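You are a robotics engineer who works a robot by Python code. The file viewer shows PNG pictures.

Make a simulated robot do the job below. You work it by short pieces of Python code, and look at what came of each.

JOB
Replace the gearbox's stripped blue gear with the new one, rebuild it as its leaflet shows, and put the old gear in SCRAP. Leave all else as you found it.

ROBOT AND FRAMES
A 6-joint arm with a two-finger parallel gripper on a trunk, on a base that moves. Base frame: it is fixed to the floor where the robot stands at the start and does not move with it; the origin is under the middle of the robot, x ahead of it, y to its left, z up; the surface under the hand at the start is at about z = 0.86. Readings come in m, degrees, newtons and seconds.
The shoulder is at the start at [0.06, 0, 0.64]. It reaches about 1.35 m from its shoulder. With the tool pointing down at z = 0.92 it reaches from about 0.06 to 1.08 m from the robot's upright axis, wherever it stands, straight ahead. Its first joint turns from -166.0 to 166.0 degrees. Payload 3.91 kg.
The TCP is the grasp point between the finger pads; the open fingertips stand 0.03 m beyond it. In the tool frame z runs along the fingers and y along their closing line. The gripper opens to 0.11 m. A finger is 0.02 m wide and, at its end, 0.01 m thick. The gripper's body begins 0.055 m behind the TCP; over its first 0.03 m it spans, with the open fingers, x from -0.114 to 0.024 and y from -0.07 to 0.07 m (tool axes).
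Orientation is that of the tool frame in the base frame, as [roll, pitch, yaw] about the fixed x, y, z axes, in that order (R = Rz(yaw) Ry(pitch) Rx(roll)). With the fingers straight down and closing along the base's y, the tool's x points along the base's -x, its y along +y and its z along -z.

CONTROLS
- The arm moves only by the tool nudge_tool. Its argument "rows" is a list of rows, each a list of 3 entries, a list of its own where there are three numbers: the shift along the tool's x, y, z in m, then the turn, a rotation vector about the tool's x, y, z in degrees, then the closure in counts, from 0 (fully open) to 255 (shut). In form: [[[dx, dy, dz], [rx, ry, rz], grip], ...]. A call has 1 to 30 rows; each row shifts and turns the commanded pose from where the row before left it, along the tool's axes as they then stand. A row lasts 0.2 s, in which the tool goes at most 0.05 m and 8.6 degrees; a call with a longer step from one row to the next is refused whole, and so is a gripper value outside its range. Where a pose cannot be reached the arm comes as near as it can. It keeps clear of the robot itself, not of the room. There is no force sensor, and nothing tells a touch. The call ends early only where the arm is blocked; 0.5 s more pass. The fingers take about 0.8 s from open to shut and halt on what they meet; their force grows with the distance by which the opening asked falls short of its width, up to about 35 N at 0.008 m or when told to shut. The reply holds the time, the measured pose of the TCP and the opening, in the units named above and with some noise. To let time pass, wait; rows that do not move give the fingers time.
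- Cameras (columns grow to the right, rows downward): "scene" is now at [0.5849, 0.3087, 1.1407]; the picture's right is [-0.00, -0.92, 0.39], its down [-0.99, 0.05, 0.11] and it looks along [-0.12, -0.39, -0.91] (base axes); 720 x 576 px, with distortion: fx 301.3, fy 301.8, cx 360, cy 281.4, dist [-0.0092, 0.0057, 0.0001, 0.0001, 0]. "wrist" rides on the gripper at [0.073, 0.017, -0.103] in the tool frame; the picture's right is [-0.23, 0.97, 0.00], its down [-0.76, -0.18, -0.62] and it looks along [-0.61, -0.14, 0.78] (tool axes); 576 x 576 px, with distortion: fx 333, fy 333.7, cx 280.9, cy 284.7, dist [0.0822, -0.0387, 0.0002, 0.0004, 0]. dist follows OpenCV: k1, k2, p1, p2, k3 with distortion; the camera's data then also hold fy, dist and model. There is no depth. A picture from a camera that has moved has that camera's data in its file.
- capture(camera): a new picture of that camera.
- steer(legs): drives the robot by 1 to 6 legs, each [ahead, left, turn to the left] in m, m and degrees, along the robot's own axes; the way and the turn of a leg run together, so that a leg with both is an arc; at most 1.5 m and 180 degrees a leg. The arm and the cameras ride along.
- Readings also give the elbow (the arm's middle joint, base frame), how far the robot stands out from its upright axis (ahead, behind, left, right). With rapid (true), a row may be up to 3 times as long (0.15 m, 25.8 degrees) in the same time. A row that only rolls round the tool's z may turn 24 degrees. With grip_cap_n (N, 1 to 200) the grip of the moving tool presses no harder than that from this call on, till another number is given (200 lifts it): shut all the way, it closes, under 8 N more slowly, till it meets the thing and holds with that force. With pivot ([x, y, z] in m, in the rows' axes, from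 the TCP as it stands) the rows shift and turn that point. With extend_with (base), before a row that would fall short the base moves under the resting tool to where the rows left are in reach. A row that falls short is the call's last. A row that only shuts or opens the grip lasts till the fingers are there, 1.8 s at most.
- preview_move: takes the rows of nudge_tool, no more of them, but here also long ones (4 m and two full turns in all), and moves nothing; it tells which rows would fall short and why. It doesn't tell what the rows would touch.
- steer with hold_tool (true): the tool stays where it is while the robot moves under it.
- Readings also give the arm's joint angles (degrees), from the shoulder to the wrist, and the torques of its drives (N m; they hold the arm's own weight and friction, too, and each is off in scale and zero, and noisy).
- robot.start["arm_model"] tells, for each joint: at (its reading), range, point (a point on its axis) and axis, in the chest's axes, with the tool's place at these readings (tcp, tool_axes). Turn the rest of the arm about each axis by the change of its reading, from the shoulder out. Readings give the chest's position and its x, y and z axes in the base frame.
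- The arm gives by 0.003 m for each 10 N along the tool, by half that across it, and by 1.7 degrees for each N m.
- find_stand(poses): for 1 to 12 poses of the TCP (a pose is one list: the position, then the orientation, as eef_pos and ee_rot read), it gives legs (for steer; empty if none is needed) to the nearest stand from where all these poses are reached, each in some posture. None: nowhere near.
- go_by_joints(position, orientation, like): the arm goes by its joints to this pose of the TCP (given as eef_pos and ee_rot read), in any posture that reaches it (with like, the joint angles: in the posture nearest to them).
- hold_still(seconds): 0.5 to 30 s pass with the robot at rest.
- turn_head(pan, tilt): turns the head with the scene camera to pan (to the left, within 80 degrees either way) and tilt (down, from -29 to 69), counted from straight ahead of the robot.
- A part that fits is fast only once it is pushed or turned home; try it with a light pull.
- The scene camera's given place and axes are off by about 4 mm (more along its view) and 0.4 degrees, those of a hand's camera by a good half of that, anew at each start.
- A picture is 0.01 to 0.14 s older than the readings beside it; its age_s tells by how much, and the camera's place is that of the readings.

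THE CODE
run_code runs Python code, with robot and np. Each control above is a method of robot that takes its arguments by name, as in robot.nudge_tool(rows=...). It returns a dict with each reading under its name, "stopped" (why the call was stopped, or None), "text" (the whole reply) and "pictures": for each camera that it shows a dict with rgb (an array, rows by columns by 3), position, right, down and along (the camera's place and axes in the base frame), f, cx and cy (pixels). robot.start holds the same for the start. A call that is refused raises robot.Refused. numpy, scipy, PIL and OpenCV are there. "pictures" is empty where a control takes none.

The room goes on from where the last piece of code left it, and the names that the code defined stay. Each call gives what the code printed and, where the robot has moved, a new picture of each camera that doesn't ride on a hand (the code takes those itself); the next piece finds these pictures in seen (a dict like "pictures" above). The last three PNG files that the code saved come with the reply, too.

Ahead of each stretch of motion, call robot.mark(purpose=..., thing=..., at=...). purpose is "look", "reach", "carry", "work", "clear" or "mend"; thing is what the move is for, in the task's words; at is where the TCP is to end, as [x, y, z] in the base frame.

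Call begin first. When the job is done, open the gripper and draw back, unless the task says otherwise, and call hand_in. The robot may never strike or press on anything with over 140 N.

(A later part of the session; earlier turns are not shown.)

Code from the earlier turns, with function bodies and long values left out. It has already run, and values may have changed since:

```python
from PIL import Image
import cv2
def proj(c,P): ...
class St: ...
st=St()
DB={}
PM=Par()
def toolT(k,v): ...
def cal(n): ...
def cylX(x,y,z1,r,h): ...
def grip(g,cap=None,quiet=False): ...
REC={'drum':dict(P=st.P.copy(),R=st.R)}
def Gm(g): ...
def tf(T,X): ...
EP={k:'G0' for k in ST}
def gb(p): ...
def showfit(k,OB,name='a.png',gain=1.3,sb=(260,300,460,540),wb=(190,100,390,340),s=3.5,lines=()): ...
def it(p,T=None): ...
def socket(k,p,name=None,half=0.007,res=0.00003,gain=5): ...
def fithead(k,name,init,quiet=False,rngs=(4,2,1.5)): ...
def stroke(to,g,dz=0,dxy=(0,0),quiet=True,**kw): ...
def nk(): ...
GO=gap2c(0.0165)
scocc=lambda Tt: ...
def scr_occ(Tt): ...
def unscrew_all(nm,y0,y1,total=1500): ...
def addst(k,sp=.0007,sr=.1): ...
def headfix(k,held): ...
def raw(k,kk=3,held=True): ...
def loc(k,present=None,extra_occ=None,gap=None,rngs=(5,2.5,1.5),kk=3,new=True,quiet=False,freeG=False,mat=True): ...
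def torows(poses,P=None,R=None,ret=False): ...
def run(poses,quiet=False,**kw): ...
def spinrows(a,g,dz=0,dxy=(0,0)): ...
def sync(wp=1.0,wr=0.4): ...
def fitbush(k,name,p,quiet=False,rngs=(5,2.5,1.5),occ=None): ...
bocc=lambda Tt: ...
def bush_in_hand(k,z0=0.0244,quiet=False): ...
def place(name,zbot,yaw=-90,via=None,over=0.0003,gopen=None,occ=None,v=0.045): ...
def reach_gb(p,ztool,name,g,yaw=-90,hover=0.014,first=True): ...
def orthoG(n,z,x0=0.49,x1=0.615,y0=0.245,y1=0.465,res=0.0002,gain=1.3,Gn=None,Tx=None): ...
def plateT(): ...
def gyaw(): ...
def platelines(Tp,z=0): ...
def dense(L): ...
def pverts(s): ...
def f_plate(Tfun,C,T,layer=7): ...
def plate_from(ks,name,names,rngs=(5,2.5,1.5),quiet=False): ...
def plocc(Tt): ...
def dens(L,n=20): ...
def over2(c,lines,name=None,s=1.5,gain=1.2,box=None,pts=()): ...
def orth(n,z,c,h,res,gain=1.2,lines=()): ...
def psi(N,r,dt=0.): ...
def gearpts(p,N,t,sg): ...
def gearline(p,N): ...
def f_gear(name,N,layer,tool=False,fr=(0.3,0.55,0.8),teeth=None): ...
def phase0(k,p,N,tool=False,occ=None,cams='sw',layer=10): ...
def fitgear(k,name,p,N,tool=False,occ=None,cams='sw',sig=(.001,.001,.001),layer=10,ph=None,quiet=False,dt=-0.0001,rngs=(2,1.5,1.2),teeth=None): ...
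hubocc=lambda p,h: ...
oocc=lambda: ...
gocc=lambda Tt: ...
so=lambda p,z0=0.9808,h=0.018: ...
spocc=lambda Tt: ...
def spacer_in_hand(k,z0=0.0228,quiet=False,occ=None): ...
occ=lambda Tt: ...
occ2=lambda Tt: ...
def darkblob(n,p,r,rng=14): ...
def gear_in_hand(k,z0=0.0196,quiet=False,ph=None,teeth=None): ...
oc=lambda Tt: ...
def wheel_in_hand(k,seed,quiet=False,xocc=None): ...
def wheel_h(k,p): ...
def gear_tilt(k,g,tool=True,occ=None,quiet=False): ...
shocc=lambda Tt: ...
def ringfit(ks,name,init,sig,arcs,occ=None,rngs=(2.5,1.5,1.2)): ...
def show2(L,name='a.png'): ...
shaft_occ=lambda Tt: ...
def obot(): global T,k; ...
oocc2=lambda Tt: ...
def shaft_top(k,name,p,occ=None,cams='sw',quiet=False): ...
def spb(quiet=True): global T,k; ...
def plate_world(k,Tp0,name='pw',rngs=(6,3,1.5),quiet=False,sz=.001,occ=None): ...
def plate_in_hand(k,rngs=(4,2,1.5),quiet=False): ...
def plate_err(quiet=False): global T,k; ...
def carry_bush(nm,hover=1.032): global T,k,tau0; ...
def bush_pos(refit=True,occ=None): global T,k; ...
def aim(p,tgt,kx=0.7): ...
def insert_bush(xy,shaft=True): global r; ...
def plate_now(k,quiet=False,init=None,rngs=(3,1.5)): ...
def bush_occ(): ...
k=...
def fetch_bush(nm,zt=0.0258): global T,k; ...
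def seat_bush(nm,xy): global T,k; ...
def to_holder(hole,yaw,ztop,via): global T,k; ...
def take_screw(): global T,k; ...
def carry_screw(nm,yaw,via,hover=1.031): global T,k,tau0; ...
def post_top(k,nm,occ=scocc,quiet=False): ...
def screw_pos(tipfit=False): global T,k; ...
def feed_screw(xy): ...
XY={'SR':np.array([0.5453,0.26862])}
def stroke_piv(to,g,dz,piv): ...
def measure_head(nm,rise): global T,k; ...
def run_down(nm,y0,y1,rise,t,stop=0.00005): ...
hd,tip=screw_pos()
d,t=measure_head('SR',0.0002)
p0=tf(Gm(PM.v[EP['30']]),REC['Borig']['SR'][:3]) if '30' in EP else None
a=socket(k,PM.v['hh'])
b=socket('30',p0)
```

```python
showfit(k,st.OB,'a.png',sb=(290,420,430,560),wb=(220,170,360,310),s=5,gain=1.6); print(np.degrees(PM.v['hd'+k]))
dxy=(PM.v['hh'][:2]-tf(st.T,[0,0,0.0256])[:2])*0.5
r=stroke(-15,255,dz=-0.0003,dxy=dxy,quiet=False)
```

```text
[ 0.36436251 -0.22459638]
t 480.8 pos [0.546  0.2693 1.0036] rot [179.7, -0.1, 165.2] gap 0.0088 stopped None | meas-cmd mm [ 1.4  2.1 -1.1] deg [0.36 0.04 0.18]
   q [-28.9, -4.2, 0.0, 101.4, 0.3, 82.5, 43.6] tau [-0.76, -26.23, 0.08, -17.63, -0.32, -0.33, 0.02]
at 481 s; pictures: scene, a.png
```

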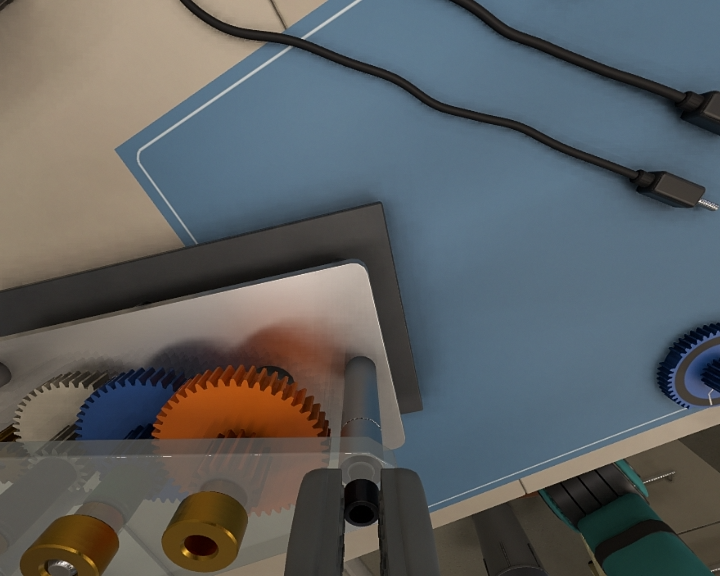

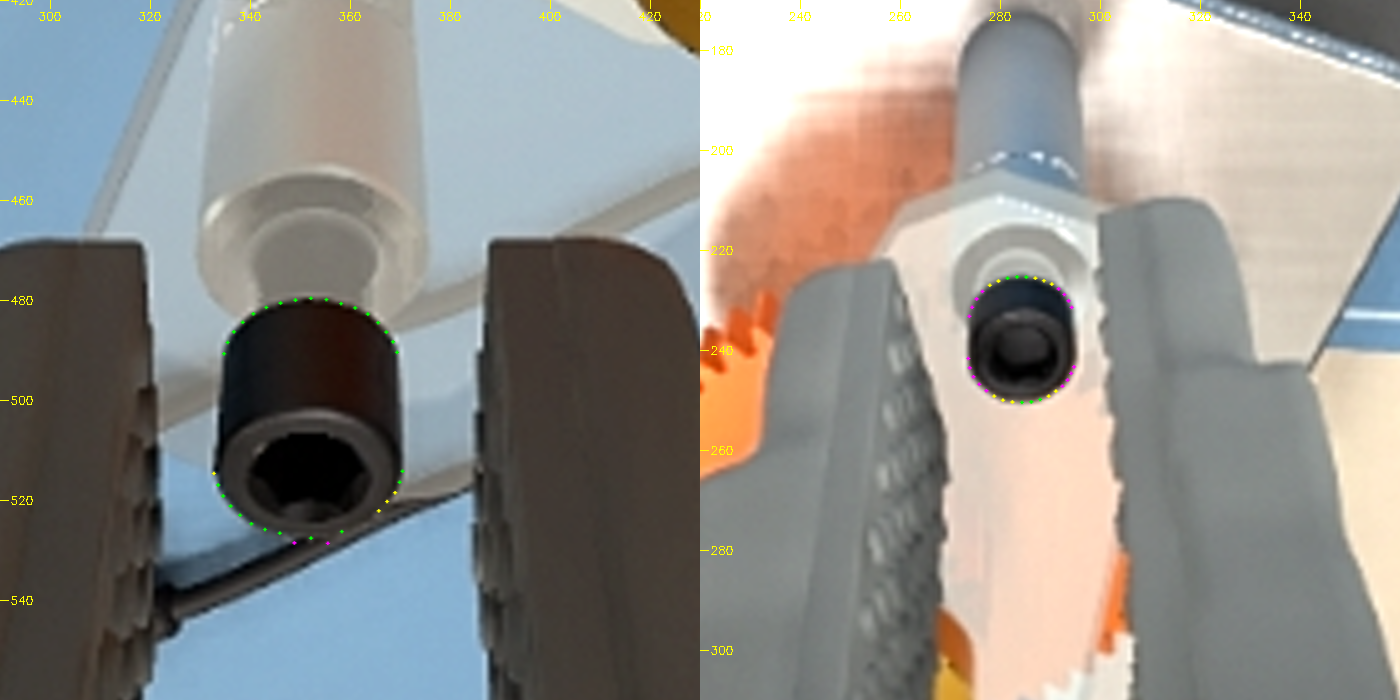

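```python
k0=k; k=nk(); st.loose=bush_occ(); T=loc(k,extra_occ=scocc,freeG=True,kk=8)
OB=fithead(k,'hh',gb(PM.v['SR'])); print(it(PM.v['hh']))
def socket_tool(k,p,half=0.006,res=0.00003,gain=5):
    "the head seen from above, in the tool's own axes"
    T=toolT(k,PM.v); out=[]
    g=np.arange(-half,half,res); X,Y=np.meshgrid(g,g,indexing='ij'); P=np.array(p[:3])+X.reshape(-1,1)*T[:3,0]+Y.reshape(-1,1)*(-T[:3,1])
    for c in 'sw':
        cc=cal(k+c); uv=proj(cc,P).astype(np.float32); out.append(np.clip(cv2.remap(cc['rgb'].astype(np.float32),uv[:,0].reshape(X.shape),uv[:,1].reshape(X.shape),cv2.INTER_CUBIC)*gain,0,255).astype(np.uint8))
    return np.hstack(out)
pa=gb(PM.v['SR'])+[-0.00045,0.00012,0.00077]
Image.fromarray(np.vstack([socket_tool(k0,pa,gain=4),socket_tool(k,PM.v['hh'],gain=5)])).save('a.png')
```

```text
184 tool [ 545.76  268.1  1005.22] true-cmd [1.11 0.92 0.54] [0.23 0.31 0.18] n 201 med 0.17 bad 0.0 hd [-0.05 -0.27] fg [-0.12 -0.01] G [ -3.81  -2.13 -24.98]
hh ['184'] [545.5  268.07 978.93   4.77   5.71] sd [0.05 0.06 0.05 0.04 0.07] n 31 med 0.12
[ 0.09 -0.15 26.29]
at 481 s; pictures: a.png
```

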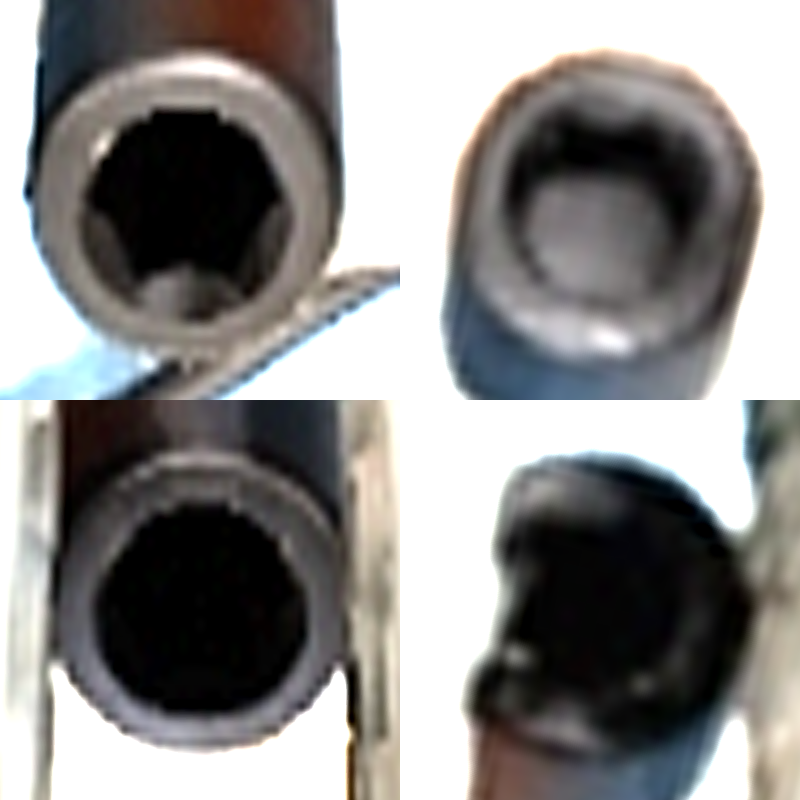

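```python
def capf(cam,n=16):
    acc=0
    for i in range(n): acc=acc+robot.capture(camera=cam)['pictures'][cam]['rgb'].astype(np.float32)
    return acc/n
im=capf('scene',20)
def sock_img(k,p,im,gain,half=0.0055,res=0.000025,world=False,gam=0.7):
    T=toolT(k,PM.v); g=np.arange(-half,half,res); X,Y=np.meshgrid(g,g,indexing='ij')
    ex,ey=(np.array([-1.,0,0]),np.array([0,-1.,0])) if world else (T[:3,0],-T[:3,1])
    P=np.array(p[:3])+X.reshape(-1,1)*ex+Y.reshape(-1,1)*ey; uv=proj(cal(k+'s'),P).astype(np.float32)
    o=cv2.remap(im.astype(np.float32).mean(2),uv[:,0].reshape(X.shape),uv[:,1].reshape(X.shape),cv2.INTER_CUBIC)
    return (np.clip(o*gain/255,0,1)**gam*255).astype(np.uint8)
Image.fromarray(np.hstack([sock_img(k0,pa,DB[k0+'s']['rgb'],6),sock_img(k,PM.v['hh'],im,12),sock_img(k,PM.v['hh'],im,30)])).save('a.png')
```

```text
at 481 s; pictures: a.png
```

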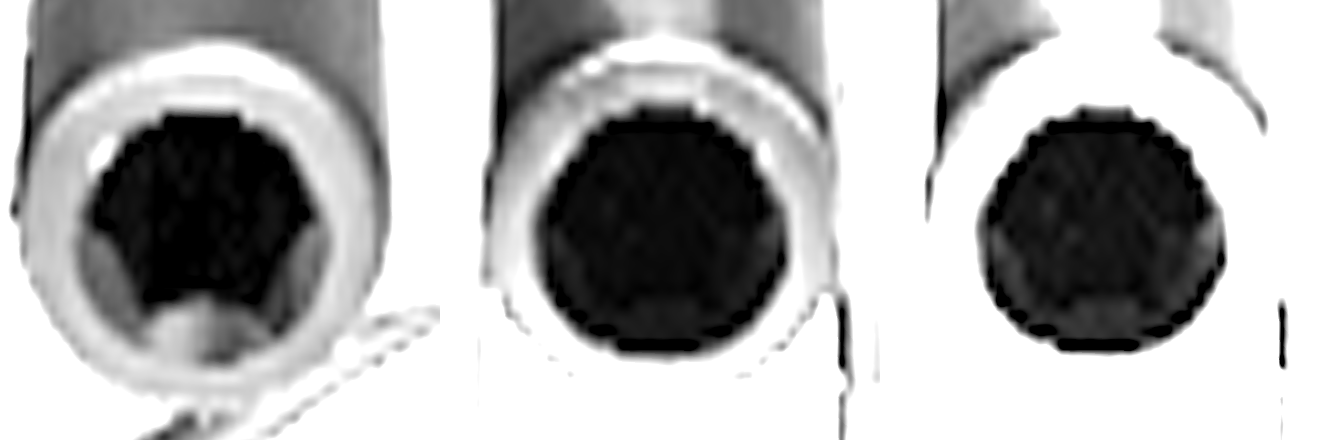

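```python
ima=sock_img(k,PM.v['hh'],im,30)
r=stroke(-135,255,dz=-0.0002,quiet=False)
k=nk(); T=loc(k,extra_occ=scocc,freeG=True,kk=4); OB=fithead(k,'hh',gb(PM.v['SR'])); print(it(PM.v['hh']))
im=capf('scene',20)
Image.fromarray(np.hstack([ima,sock_img(k,PM.v['hh'],im,12),sock_img(k,PM.v['hh'],im,30)])).save('a.png')
```

```text
t 482.5 pos [0.5437 0.2679 1.0046] rot [179.8, -0.1, 45.2] gap 0.0085 stopped None | meas-cmd mm [-0.9  0.7  0.1] deg [-0.07 -0.26  0.18]
   q [-29.1, -4.3, 0.0, 101.6, -0.2, 82.5, 163.8] tau [-1.1, -26.17, -0.53, -18.06, 0.43, -0.13, 0.14]
185 tool [ 544.74  267.83 1004.54] true-cmd [0.1  0.65 0.07] [-0.28 -0.26  0.26] n 232 med 0.1 bad 0.0 hd [0.21 0.13] fg [0.25 0.08] G [ -3.72  -2.19 -24.22]
hh ['185'] [545.67 268.12 978.64   4.8    5.73] sd [0.06 0.06 0.05 0.04 0.07] n 28 med 0.06
[ 0.89  0.29 25.91]
at 482 s; pictures: scene, a.png
```

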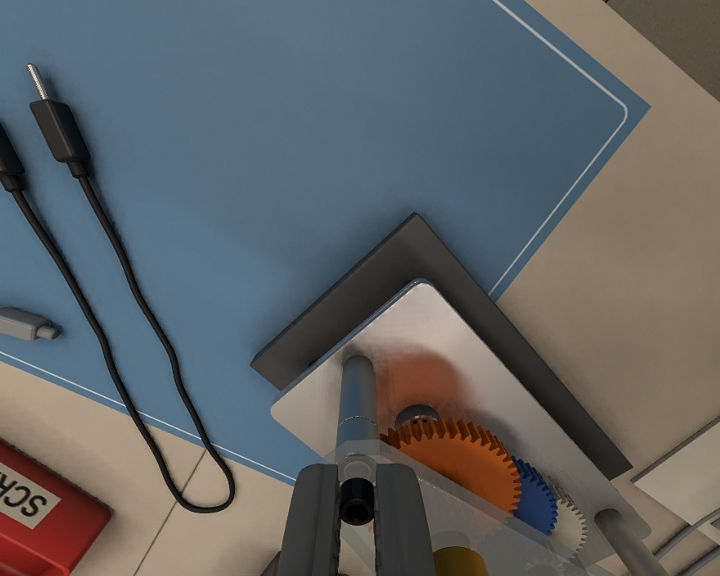

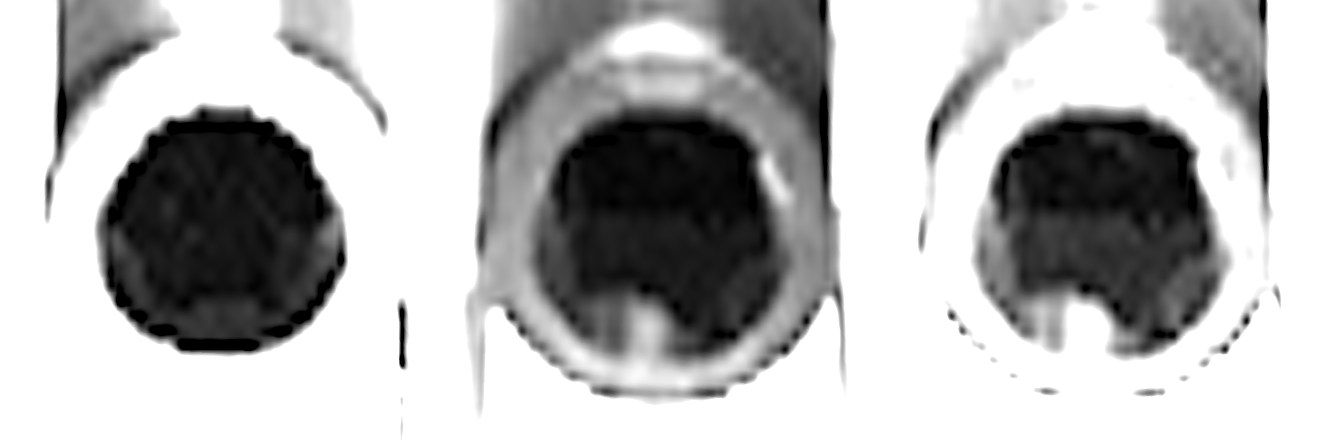

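```python
robot.mark(purpose='clear',thing='screw',at=[0.545,0.268,1.045])
grip(GO,quiet=True)
d,t=measure_head('SR',0.0); print('rise',np.round(d*1000,2),'in tool',t,'err',np.round(st.err*1000,1),np.round(PM.v[st.G]*1000,2))
im=capf('scene',12); ph=PM.v['hh'].copy(); kn=k
print(np.round(DB['30s']['cmdP'],4),DB['30s']['cmdR'].as_euler('xyz',degrees=True))
fithead('30','h30',gb(PM.v['SR']))
Image.fromarray(np.hstack([sock_img('30',PM.v['h30'],DB['30s']['rgb'],7,world=True),sock_img(kn,ph,im,7,world=True)])).save('a.png')
Image.fromarray(np.vstack([socket('30',PM.v['h30'],gain=4),socket(kn,ph,gain=4)])).save('b.png')
```

```text
rise [ 0.25  0.15 -0.03] in tool [ 0.6   0.12 25.61] err [ 0.4  0.8 -0.2] [ -3.74  -2.2  -24.18]
[0.5439 0.2681 1.0035] [180.   0.  50.]
h30 ['30'] [544.95 268.89 978.71   4.77   5.77] sd [0.03 0.03 0.04 0.02 0.06] n 72 med 0.11
at 483 s; pictures: scene, a.png, b.png
```

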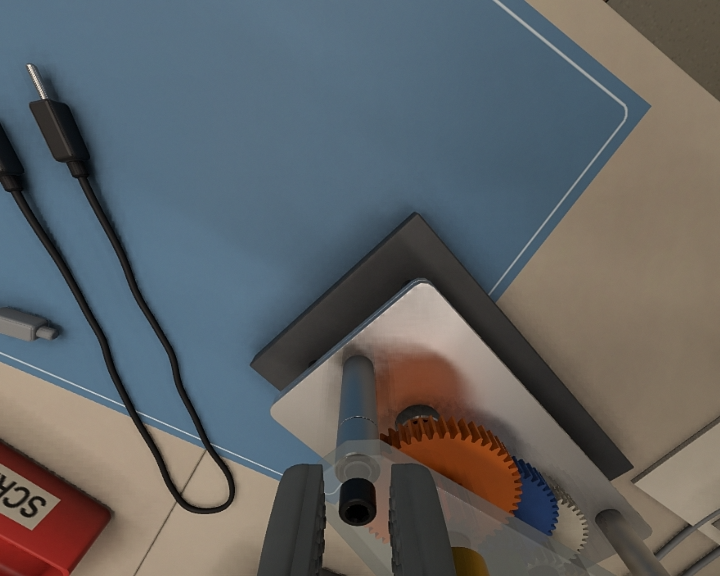

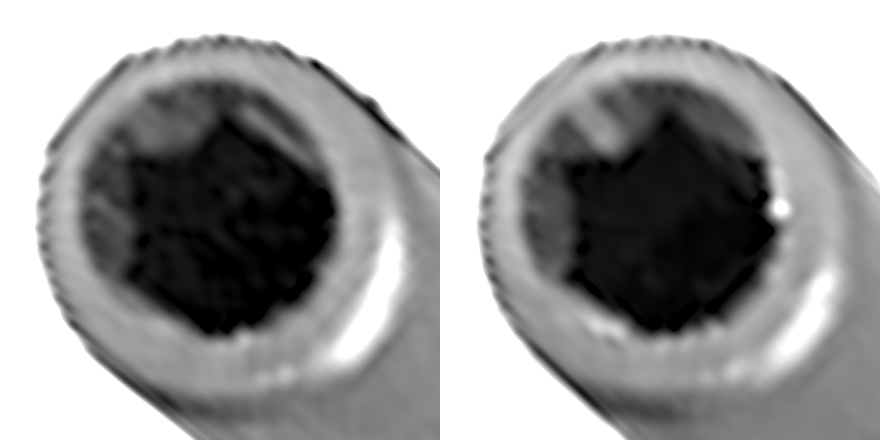

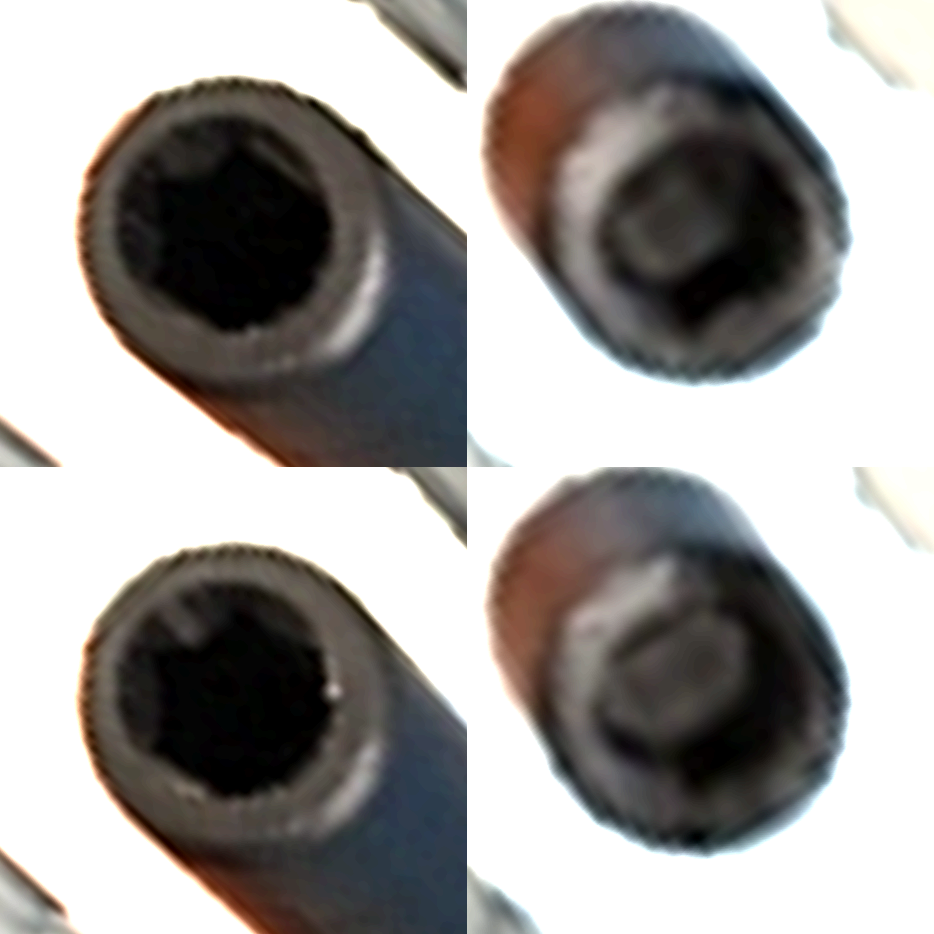

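```python
st.screws=['SR']
def bush_occ(): return [(tf(Gm(PM.v[st.G]),cylX(*PM.v[n][:3],0.0105,0.009)),10) for n in st.bush]+[(tf(Gm(PM.v[st.G]),cylX(*PM.v[n][:3],0.0055,0.007)),10) for n in st.screws]
st.loose=bush_occ()
OB=to_holder((0.5990,-0.3655),35,0.8843,(0.57,-0.02)); print(it(PM.v['hh']))
assert np.linalg.norm(PM.v['hh'][:3]-[0.599,-0.3655,0.8843])<0.004 and st.fit is not None
showfit(k,OB,'b.png',sb=(290,400,430,560),wb=(220,150,360,310),s=5)
OB=take_screw(); h=PM.v['sh']
showfit(k,OB,'a.png',sb=(290,400,430,560),wb=(220,150,360,310),s=5)
```

```text
hh ['187'] [ 599.4  -365.77  884.66    4.78    5.74] sd [0.04 0.03 0.05 0.03 0.08] n 63 med 0.07
[ 1.2  -1.06 38.49]
sh ['188'] [ 0.03 -0.5  24.93  4.78  5.74] sd [0.04 0.02 0.04 0.03 0.06] n 65 med 0.08
at 490 s; pictures: scene, b.png, a.png
```

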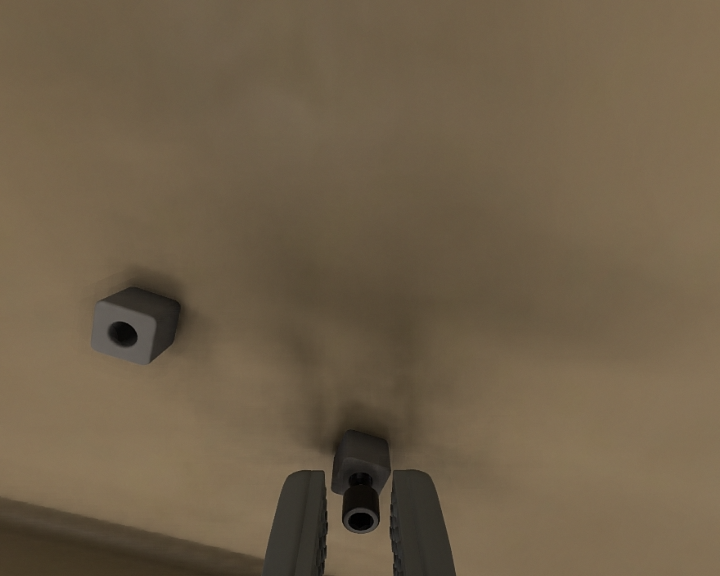

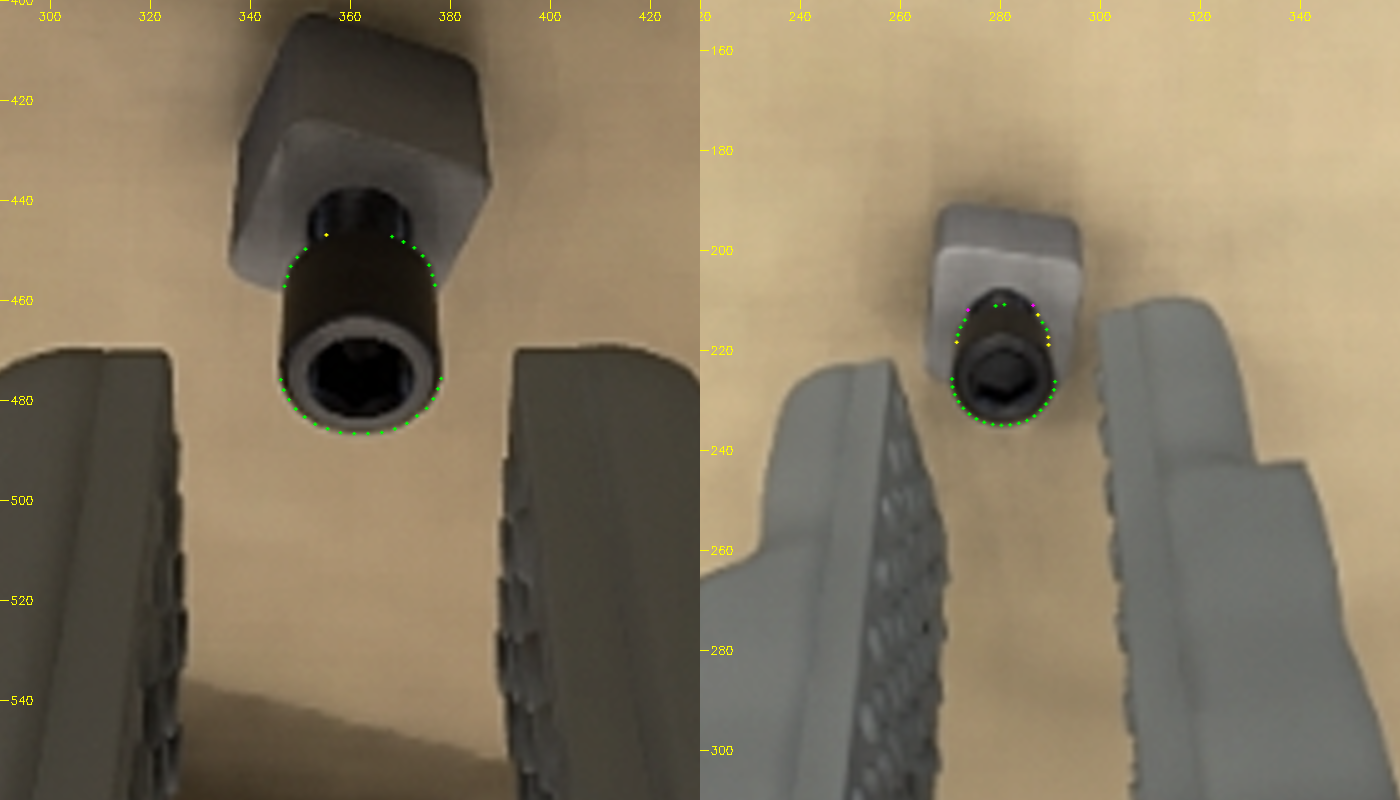

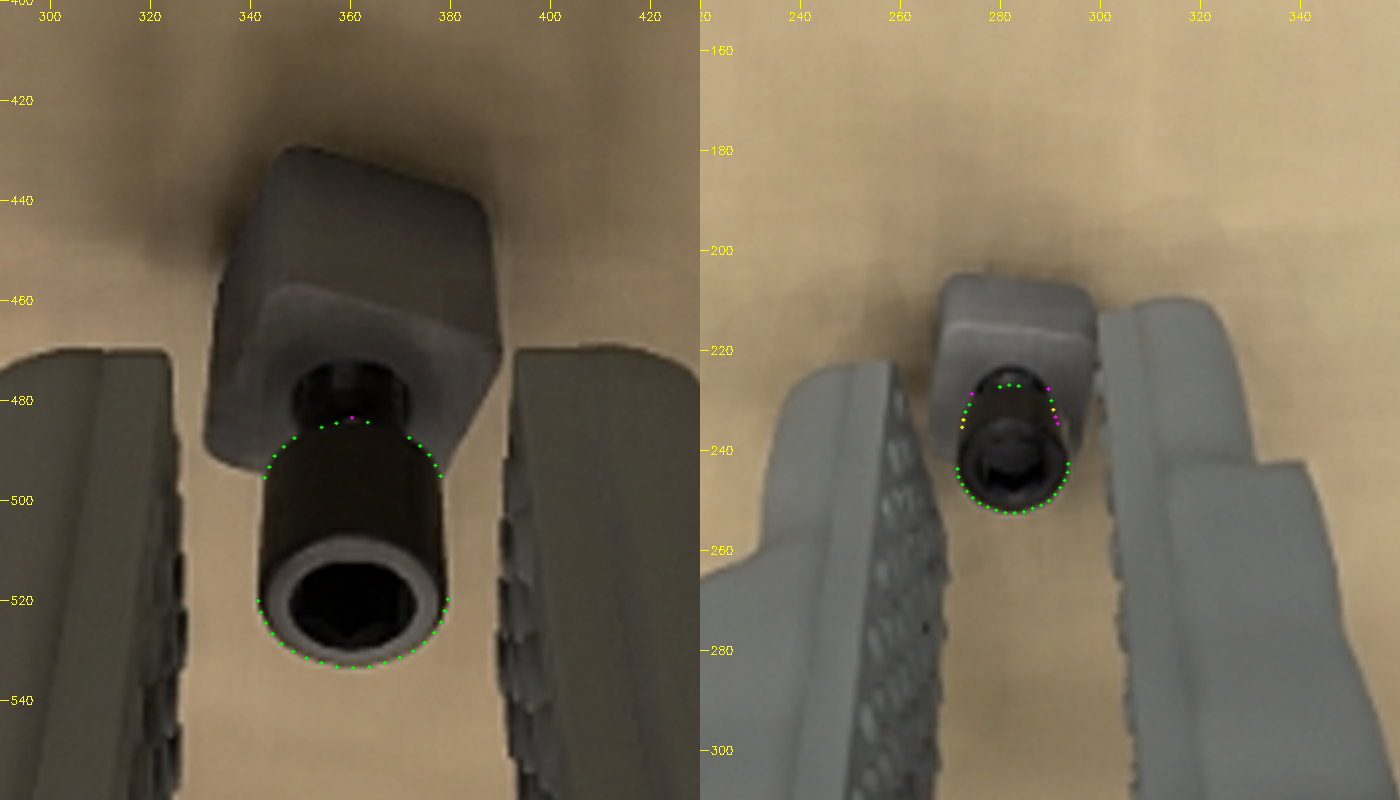

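```python
OB=carry_screw('SF',205,(0.595,0.03))
OB2=post_top(k,'SF'); print('model',np.round(gb(PM.v['SF'])*1000,2),'tip',np.round(tf(T,PM.v['stip'][:3])*1000,2)); plate_now(k)
for n in OB: OB[n]=OB[n]+OB2[n]
showfit(k,OB,'a.png',sb=(290,380,430,560),wb=(220,130,360,310),s=5)
```

```text
gap 0.0084
189 tool [ 585.89  432.63 1031.84] true-cmd [-1.07  0.88  0.8 ] [ 0.07 -0.15 -0.05] n 217 med 0.17 bad 0.03 hd [0.26 0.06] fg [0.58 0.39] G [ -3.94  -2.49 -23.86]
head [-0.07  0.54 25.18] tip [-0.12 -0.13 45.88  2.91]
post ['189'] [586.66 431.27 967.49   6.67   0.  ] sd [0.06 0.05 0.07 0.03 0.01] n 54 med 0.35
model [586.7  431.45 978.64] tip [585.81 432.75 985.96]
plate offset [ 0.33 -0.38  0.17] [-0.   -0.1  -0.17] (141, 0.24155972791763888)
at 497 s; pictures: scene, a.png
```

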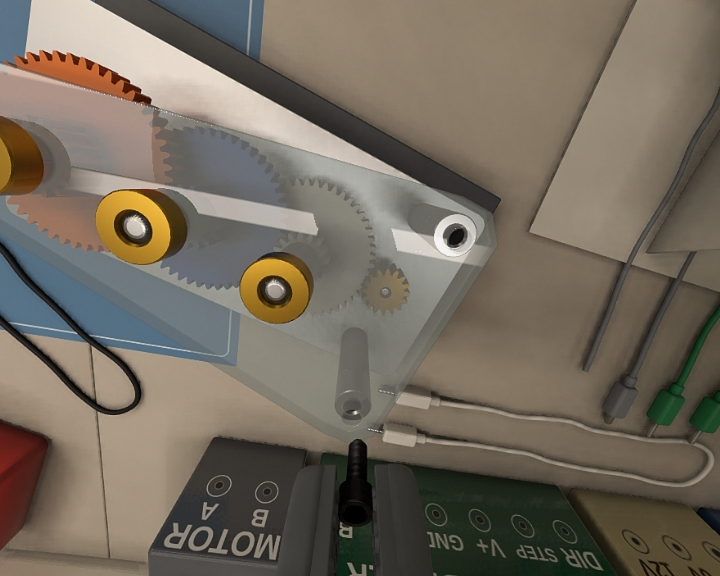

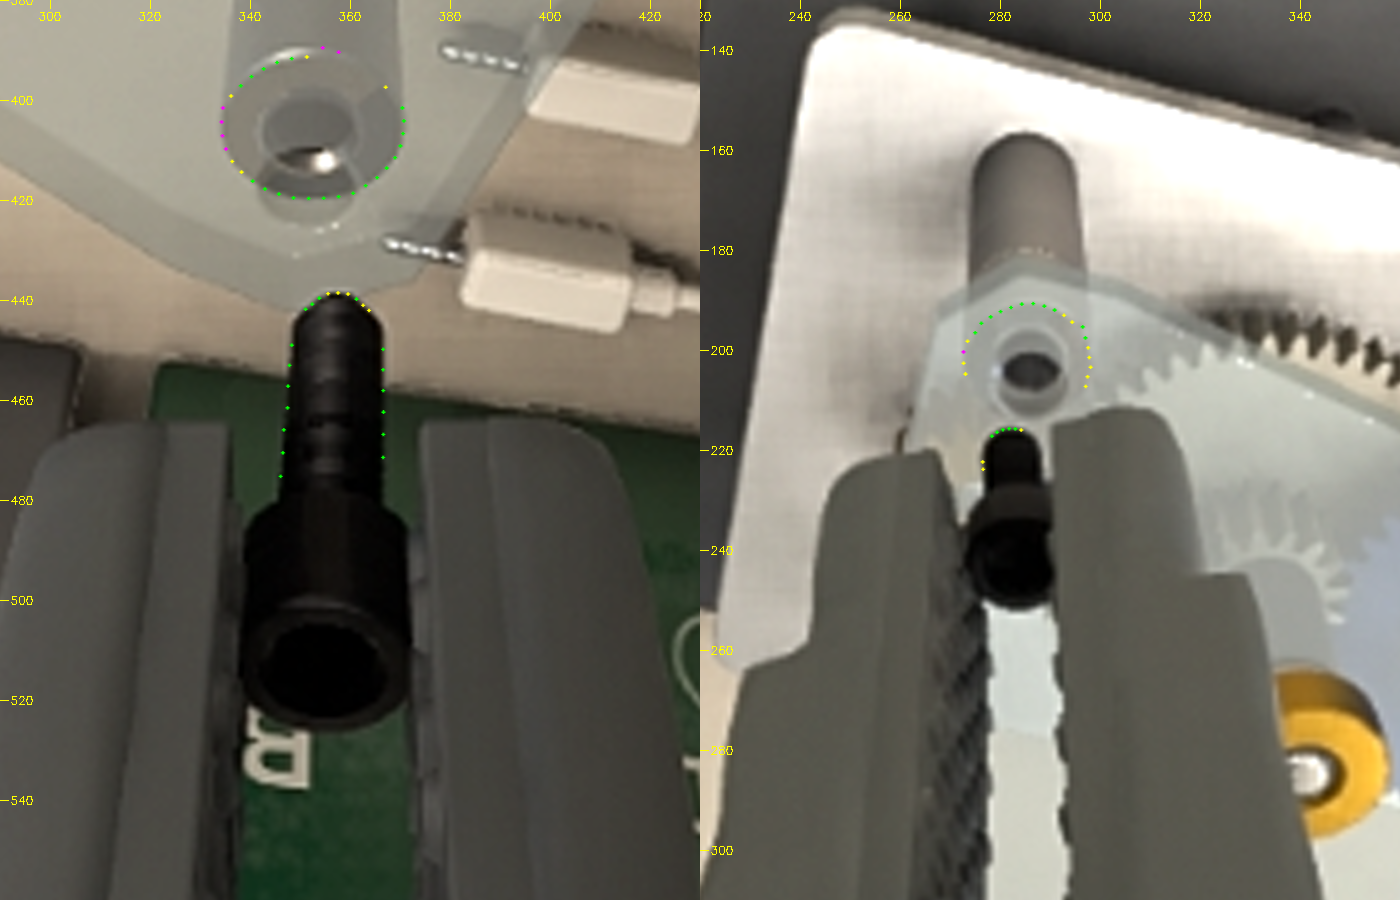

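```python
XY['SF']=np.array([0.58678,0.4312])
ok=feed_screw(XY['SF']); print(ok)
showfit(k,st.OB,'a.png',sb=(290,420,430,560),wb=(220,170,360,310),s=5,gain=1.6)
```

```text
190 head [586.91 429.8  997.01] tip [586.6  430.43 975.01] in hand [-1.000e-02  2.700e-01  2.509e+01] err [-1.01 -0.22  0.96] [ 0.03 -0.16  0.08]
[ 2.38  0.19 -0.49]
191 head [587.82 430.75 987.67] tip [587.5  431.39 965.67] in hand [-0.    0.15 25.09] err [-0.09  0.03  1.13] [ 0.04 -0.13  0.1 ]
[ 3.11  0.02 -2.15]
192 head [586.71 430.92 982.67] tip [586.41 431.56 960.67] in hand [-0.29  0.18 25.31] err [-0.36  0.21  2.35] [ 0.03 -0.19  0.11]
True
at 501 s; pictures: scene, a.png
```

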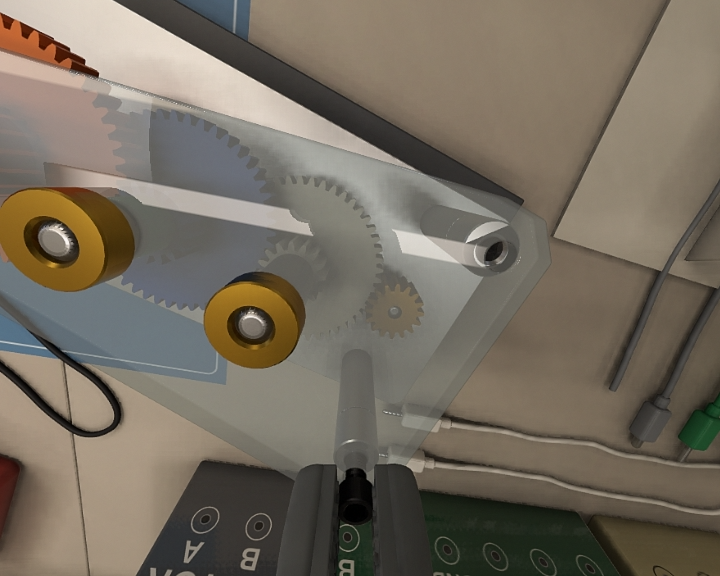

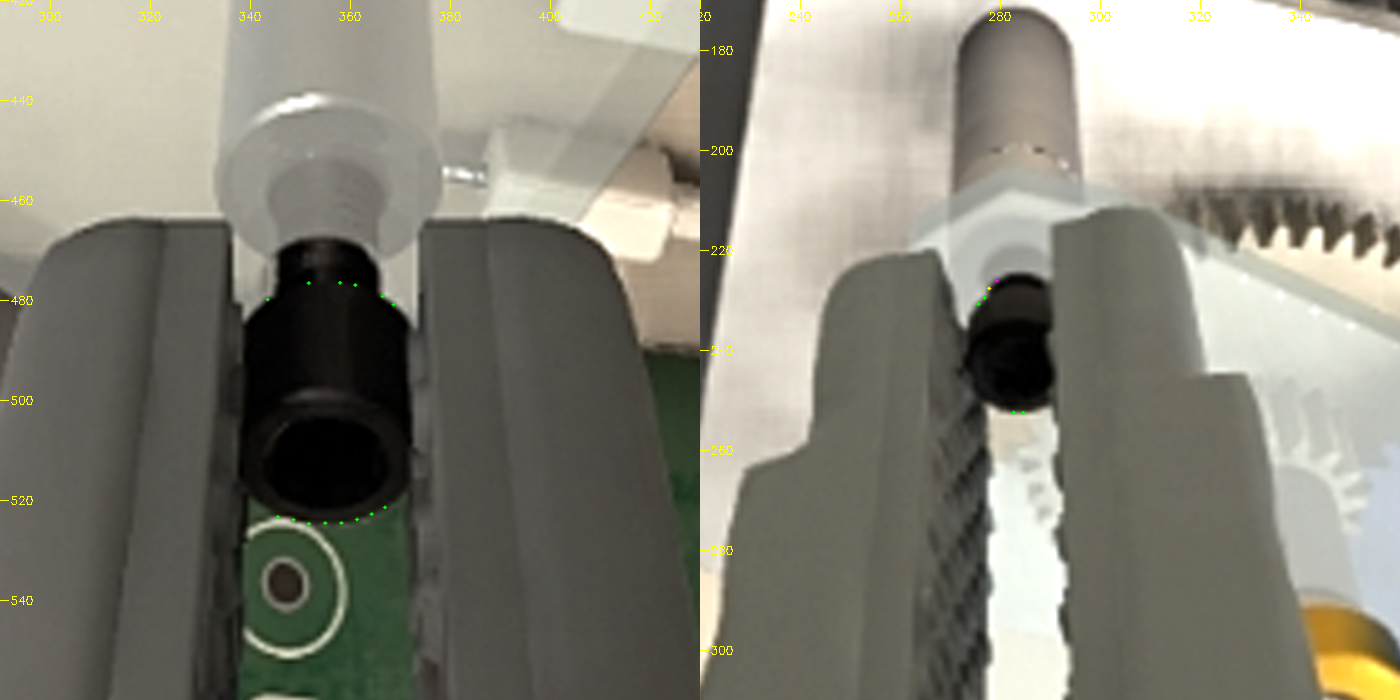

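```python
p=gb(PM.v['SF']); robot.mark(purpose='work',thing='screw',at=[float(p[0]),float(p[1]),1.0045])
r=stroke(-125,255,dz=-0.0004); print(r['joint torques'])
stroke(205,GO,dz=0.0012)
d,t=measure_head('SF',0.0031); print('rise',np.round(d*1000,2),'in tool',t,'err',np.round(st.err*1000,1),np.round(PM.v[st.G]*1000,2))
if d[2]<0.0037:
    rise,t=run_down('SF',-125,205,d[2],t,stop=-0.0001)
showfit(k,st.OB,'a.png',sb=(290,420,430,560),wb=(220,170,360,310),s=5,gain=1.6)
```

```text
[0.07, -39.93, 0.21, -16.05, -0.25, 0.23, -0.06]
rise [ 0.11 -0.03  2.98] in tool [ 0.   -0.36 24.81] err [-0.3 -0.2  0. ] [ -3.79  -2.96 -21.96]
rise [ 0.06 -0.08  2.17] in tool [-0.5  -0.23 25.93] tau7 0.0 err [-0. -0. -0.] G [ -3.9  -2.9 -22.4]
rise [ 0.03 -0.07  1.29] in tool [-0.37  0.08 26.28] tau7 0.03 err [0.1 0.2 0.1] G [ -3.8  -3.  -21.9]
rise [ 0.01 -0.08  0.38] in tool [ 0.36 -0.28 26.7 ] tau7 0.07 err [-0.5 -0.5  0.5] G [ -3.8  -2.9 -22.3]
at 533 s; pictures: scene, a.png
```

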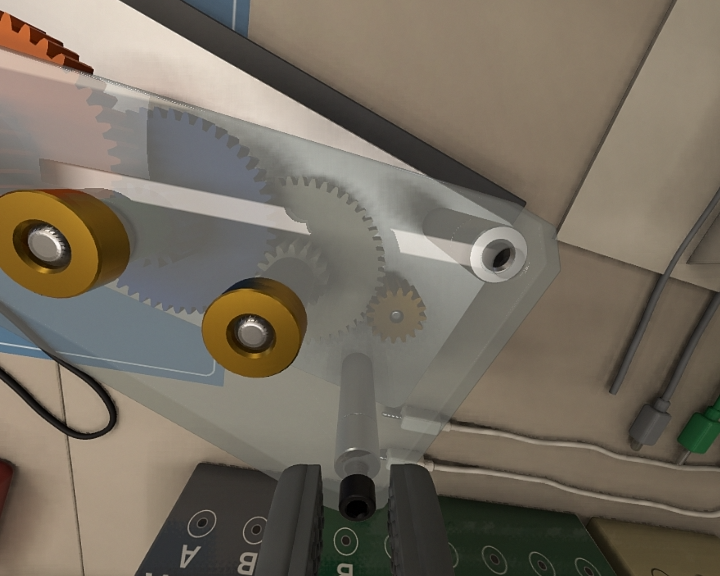

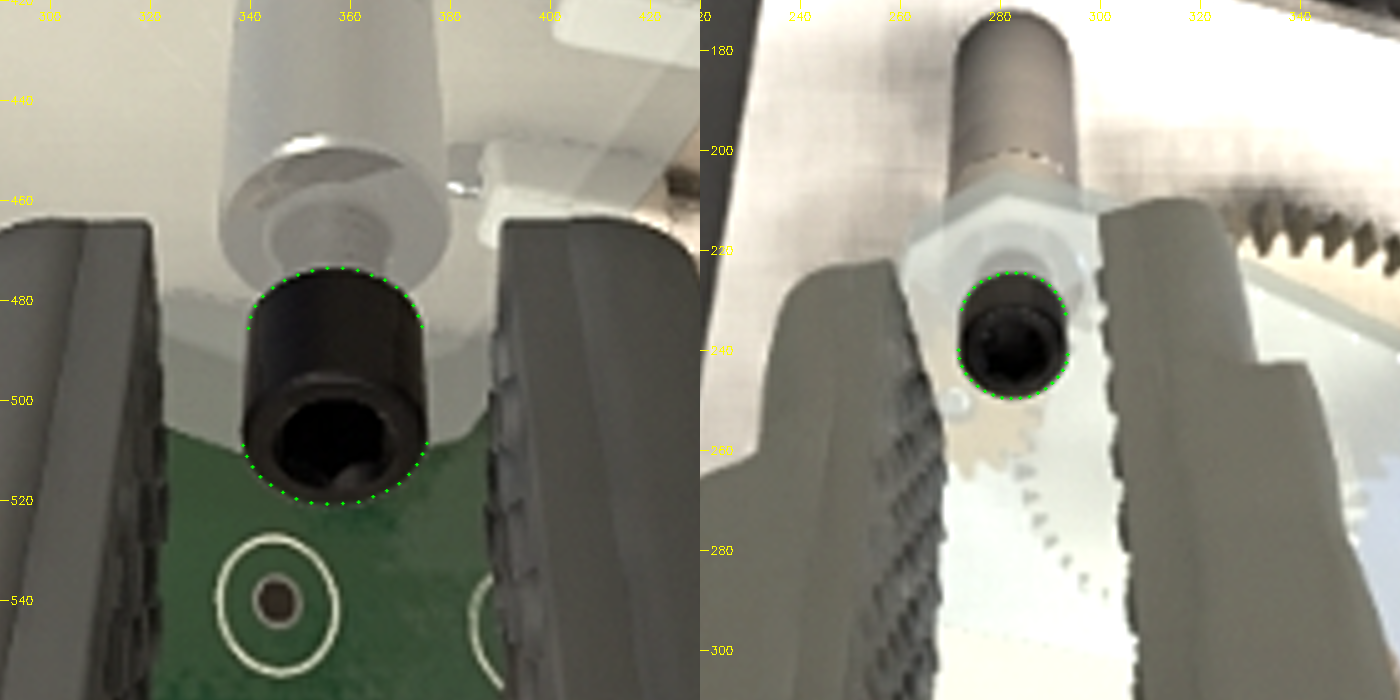

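```python
k0=k; im0=capf('scene',10); h0=PM.v['hh'].copy()
r=stroke(-50,255,dz=-0.0005,quiet=False)
robot.mark(purpose='clear',thing='screw',at=[0.587,0.431,1.045])
grip(GO,quiet=True)
d,t=measure_head('SF',0.0); print('rise',np.round(d*1000,2),'in tool',t,'err',np.round(st.err*1000,1),np.round(PM.v[st.G]*1000,2))
im=capf('scene',12); ph=PM.v['hh'].copy(); kn=k
ko=REC['SF0']; print(ko)
```

```text
t 536.0 pos [0.5875 0.4335 1.0056] rot [179.7, -0.2, 130.2] gap 0.0086 stopped None | meas-cmd mm [0.6 2.5 0.9] deg [ 0.39 -0.09  0.18]
   q [-39.3, 7.9, 0.0, 87.8, 0.2, 83.9, 89.1] tau [-0.74, -45.76, -0.34, -18.21, 0.04, 0.19, -0.01]
rise [-0.03  0.03  0.14] in tool [-0.05  0.65 26.86] err [-0.6 -0.3  1. ] [ -3.99  -2.66 -27.03]
51
at 537 s; pictures: scene
```

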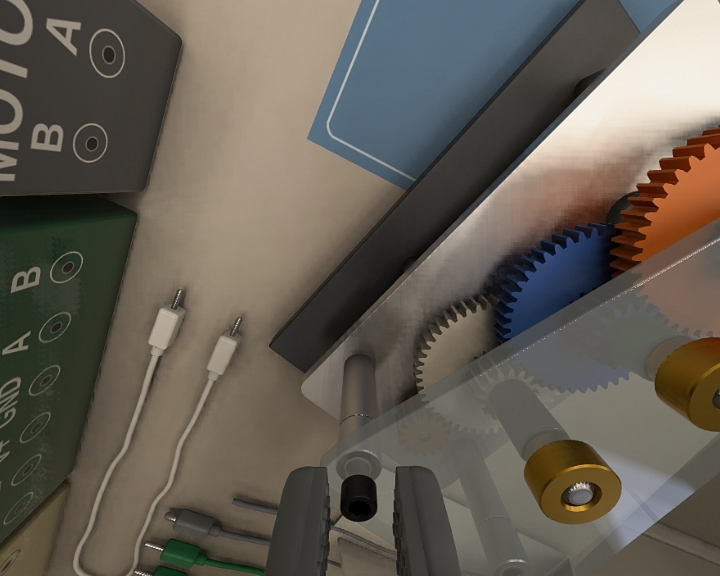

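```python
fithead(ko,'h30',gb(PM.v['SF'])+[0.0003,0.0005,0])
Image.fromarray(np.vstack([np.hstack([sock_img(ko,PM.v['h30'],DB[ko+'s']['rgb'],8,world=True),sock_img(kn,ph,im,8,world=True)]),np.hstack([sock_img(k0,h0,im0,10),sock_img(kn,ph,im,10)])])).save('a.png')
Image.fromarray(np.vstack([socket(ko,PM.v['h30'],gain=5),socket(kn,ph,gain=5)])).save('b.png'); print(np.degrees(PM.v['hd'+kn]))
```

```text
h30 ['51'] [587.24 432.51 978.73   4.79   5.75] sd [0.03 0.03 0.04 0.03 0.06] n 72 med 0.17
[-0.06314944 -0.10186292]
at 537 s; pictures: a.png, b.png
```

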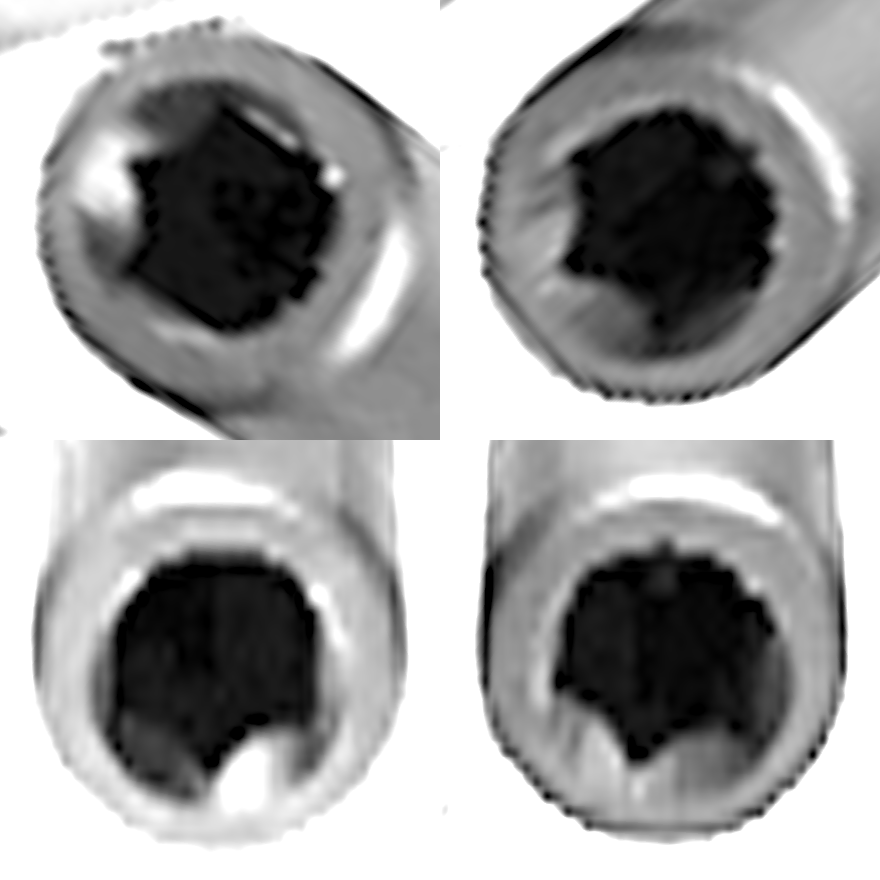

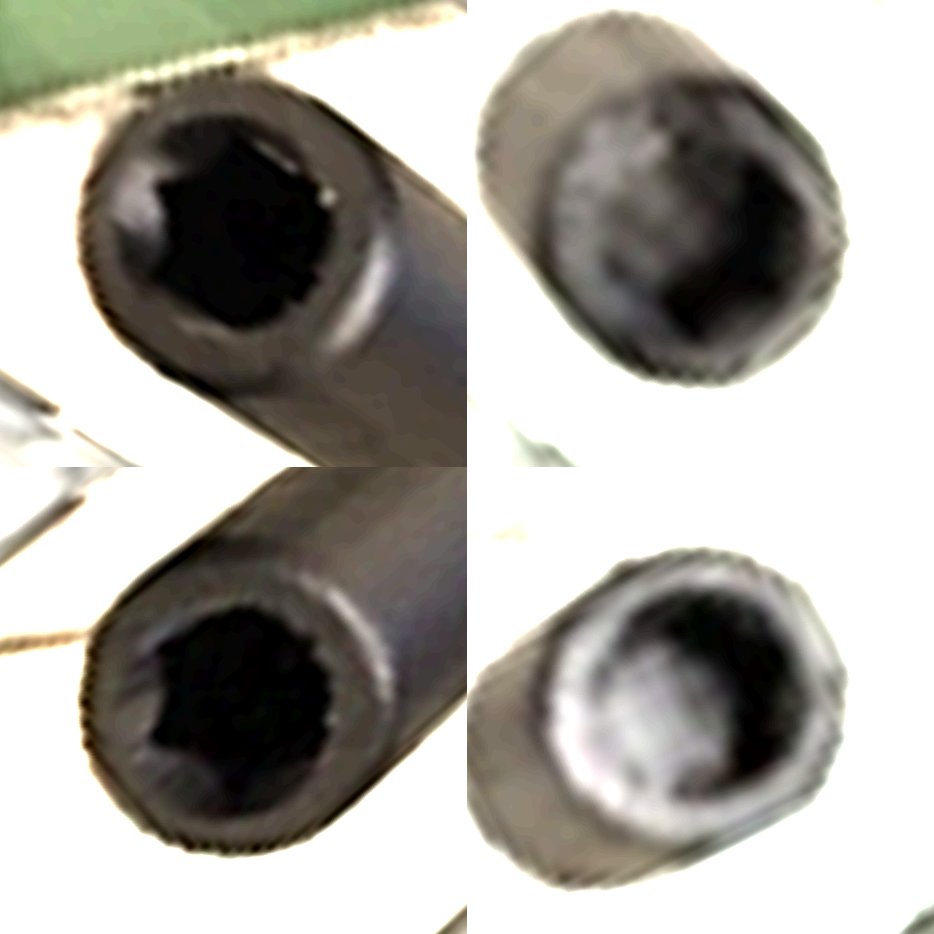

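```python
st.screws.append('SF'); st.loose=bush_occ()
OB=to_holder((0.6705,-0.1950),5,0.8843,(0.63,0.08)); print(it(PM.v['hh']))
showfit(k,OB,'b.png',sb=(290,400,430,560),wb=(220,150,360,310),s=5)
assert np.linalg.norm(PM.v['hh'][:3]-[0.6705,-0.1950,0.8843])<0.004
OB=take_screw(); h=PM.v['sh']
showfit(k,OB,'a.png',sb=(290,400,430,560),wb=(220,150,360,310),s=5)
```

```text
hh ['198'] [ 669.77 -195.76  884.49    4.79    5.75] sd [0.04 0.03 0.05 0.03 0.08] n 64 med 0.16
[ 0.66 -1.49 37.3 ]
sh ['199'] [ 0.21 -0.9  25.64  4.8   5.8 ] sd [0.04 0.03 0.04 0.03 0.07] n 61 med 0.22
at 543 s; pictures: scene, b.png, a.png
```

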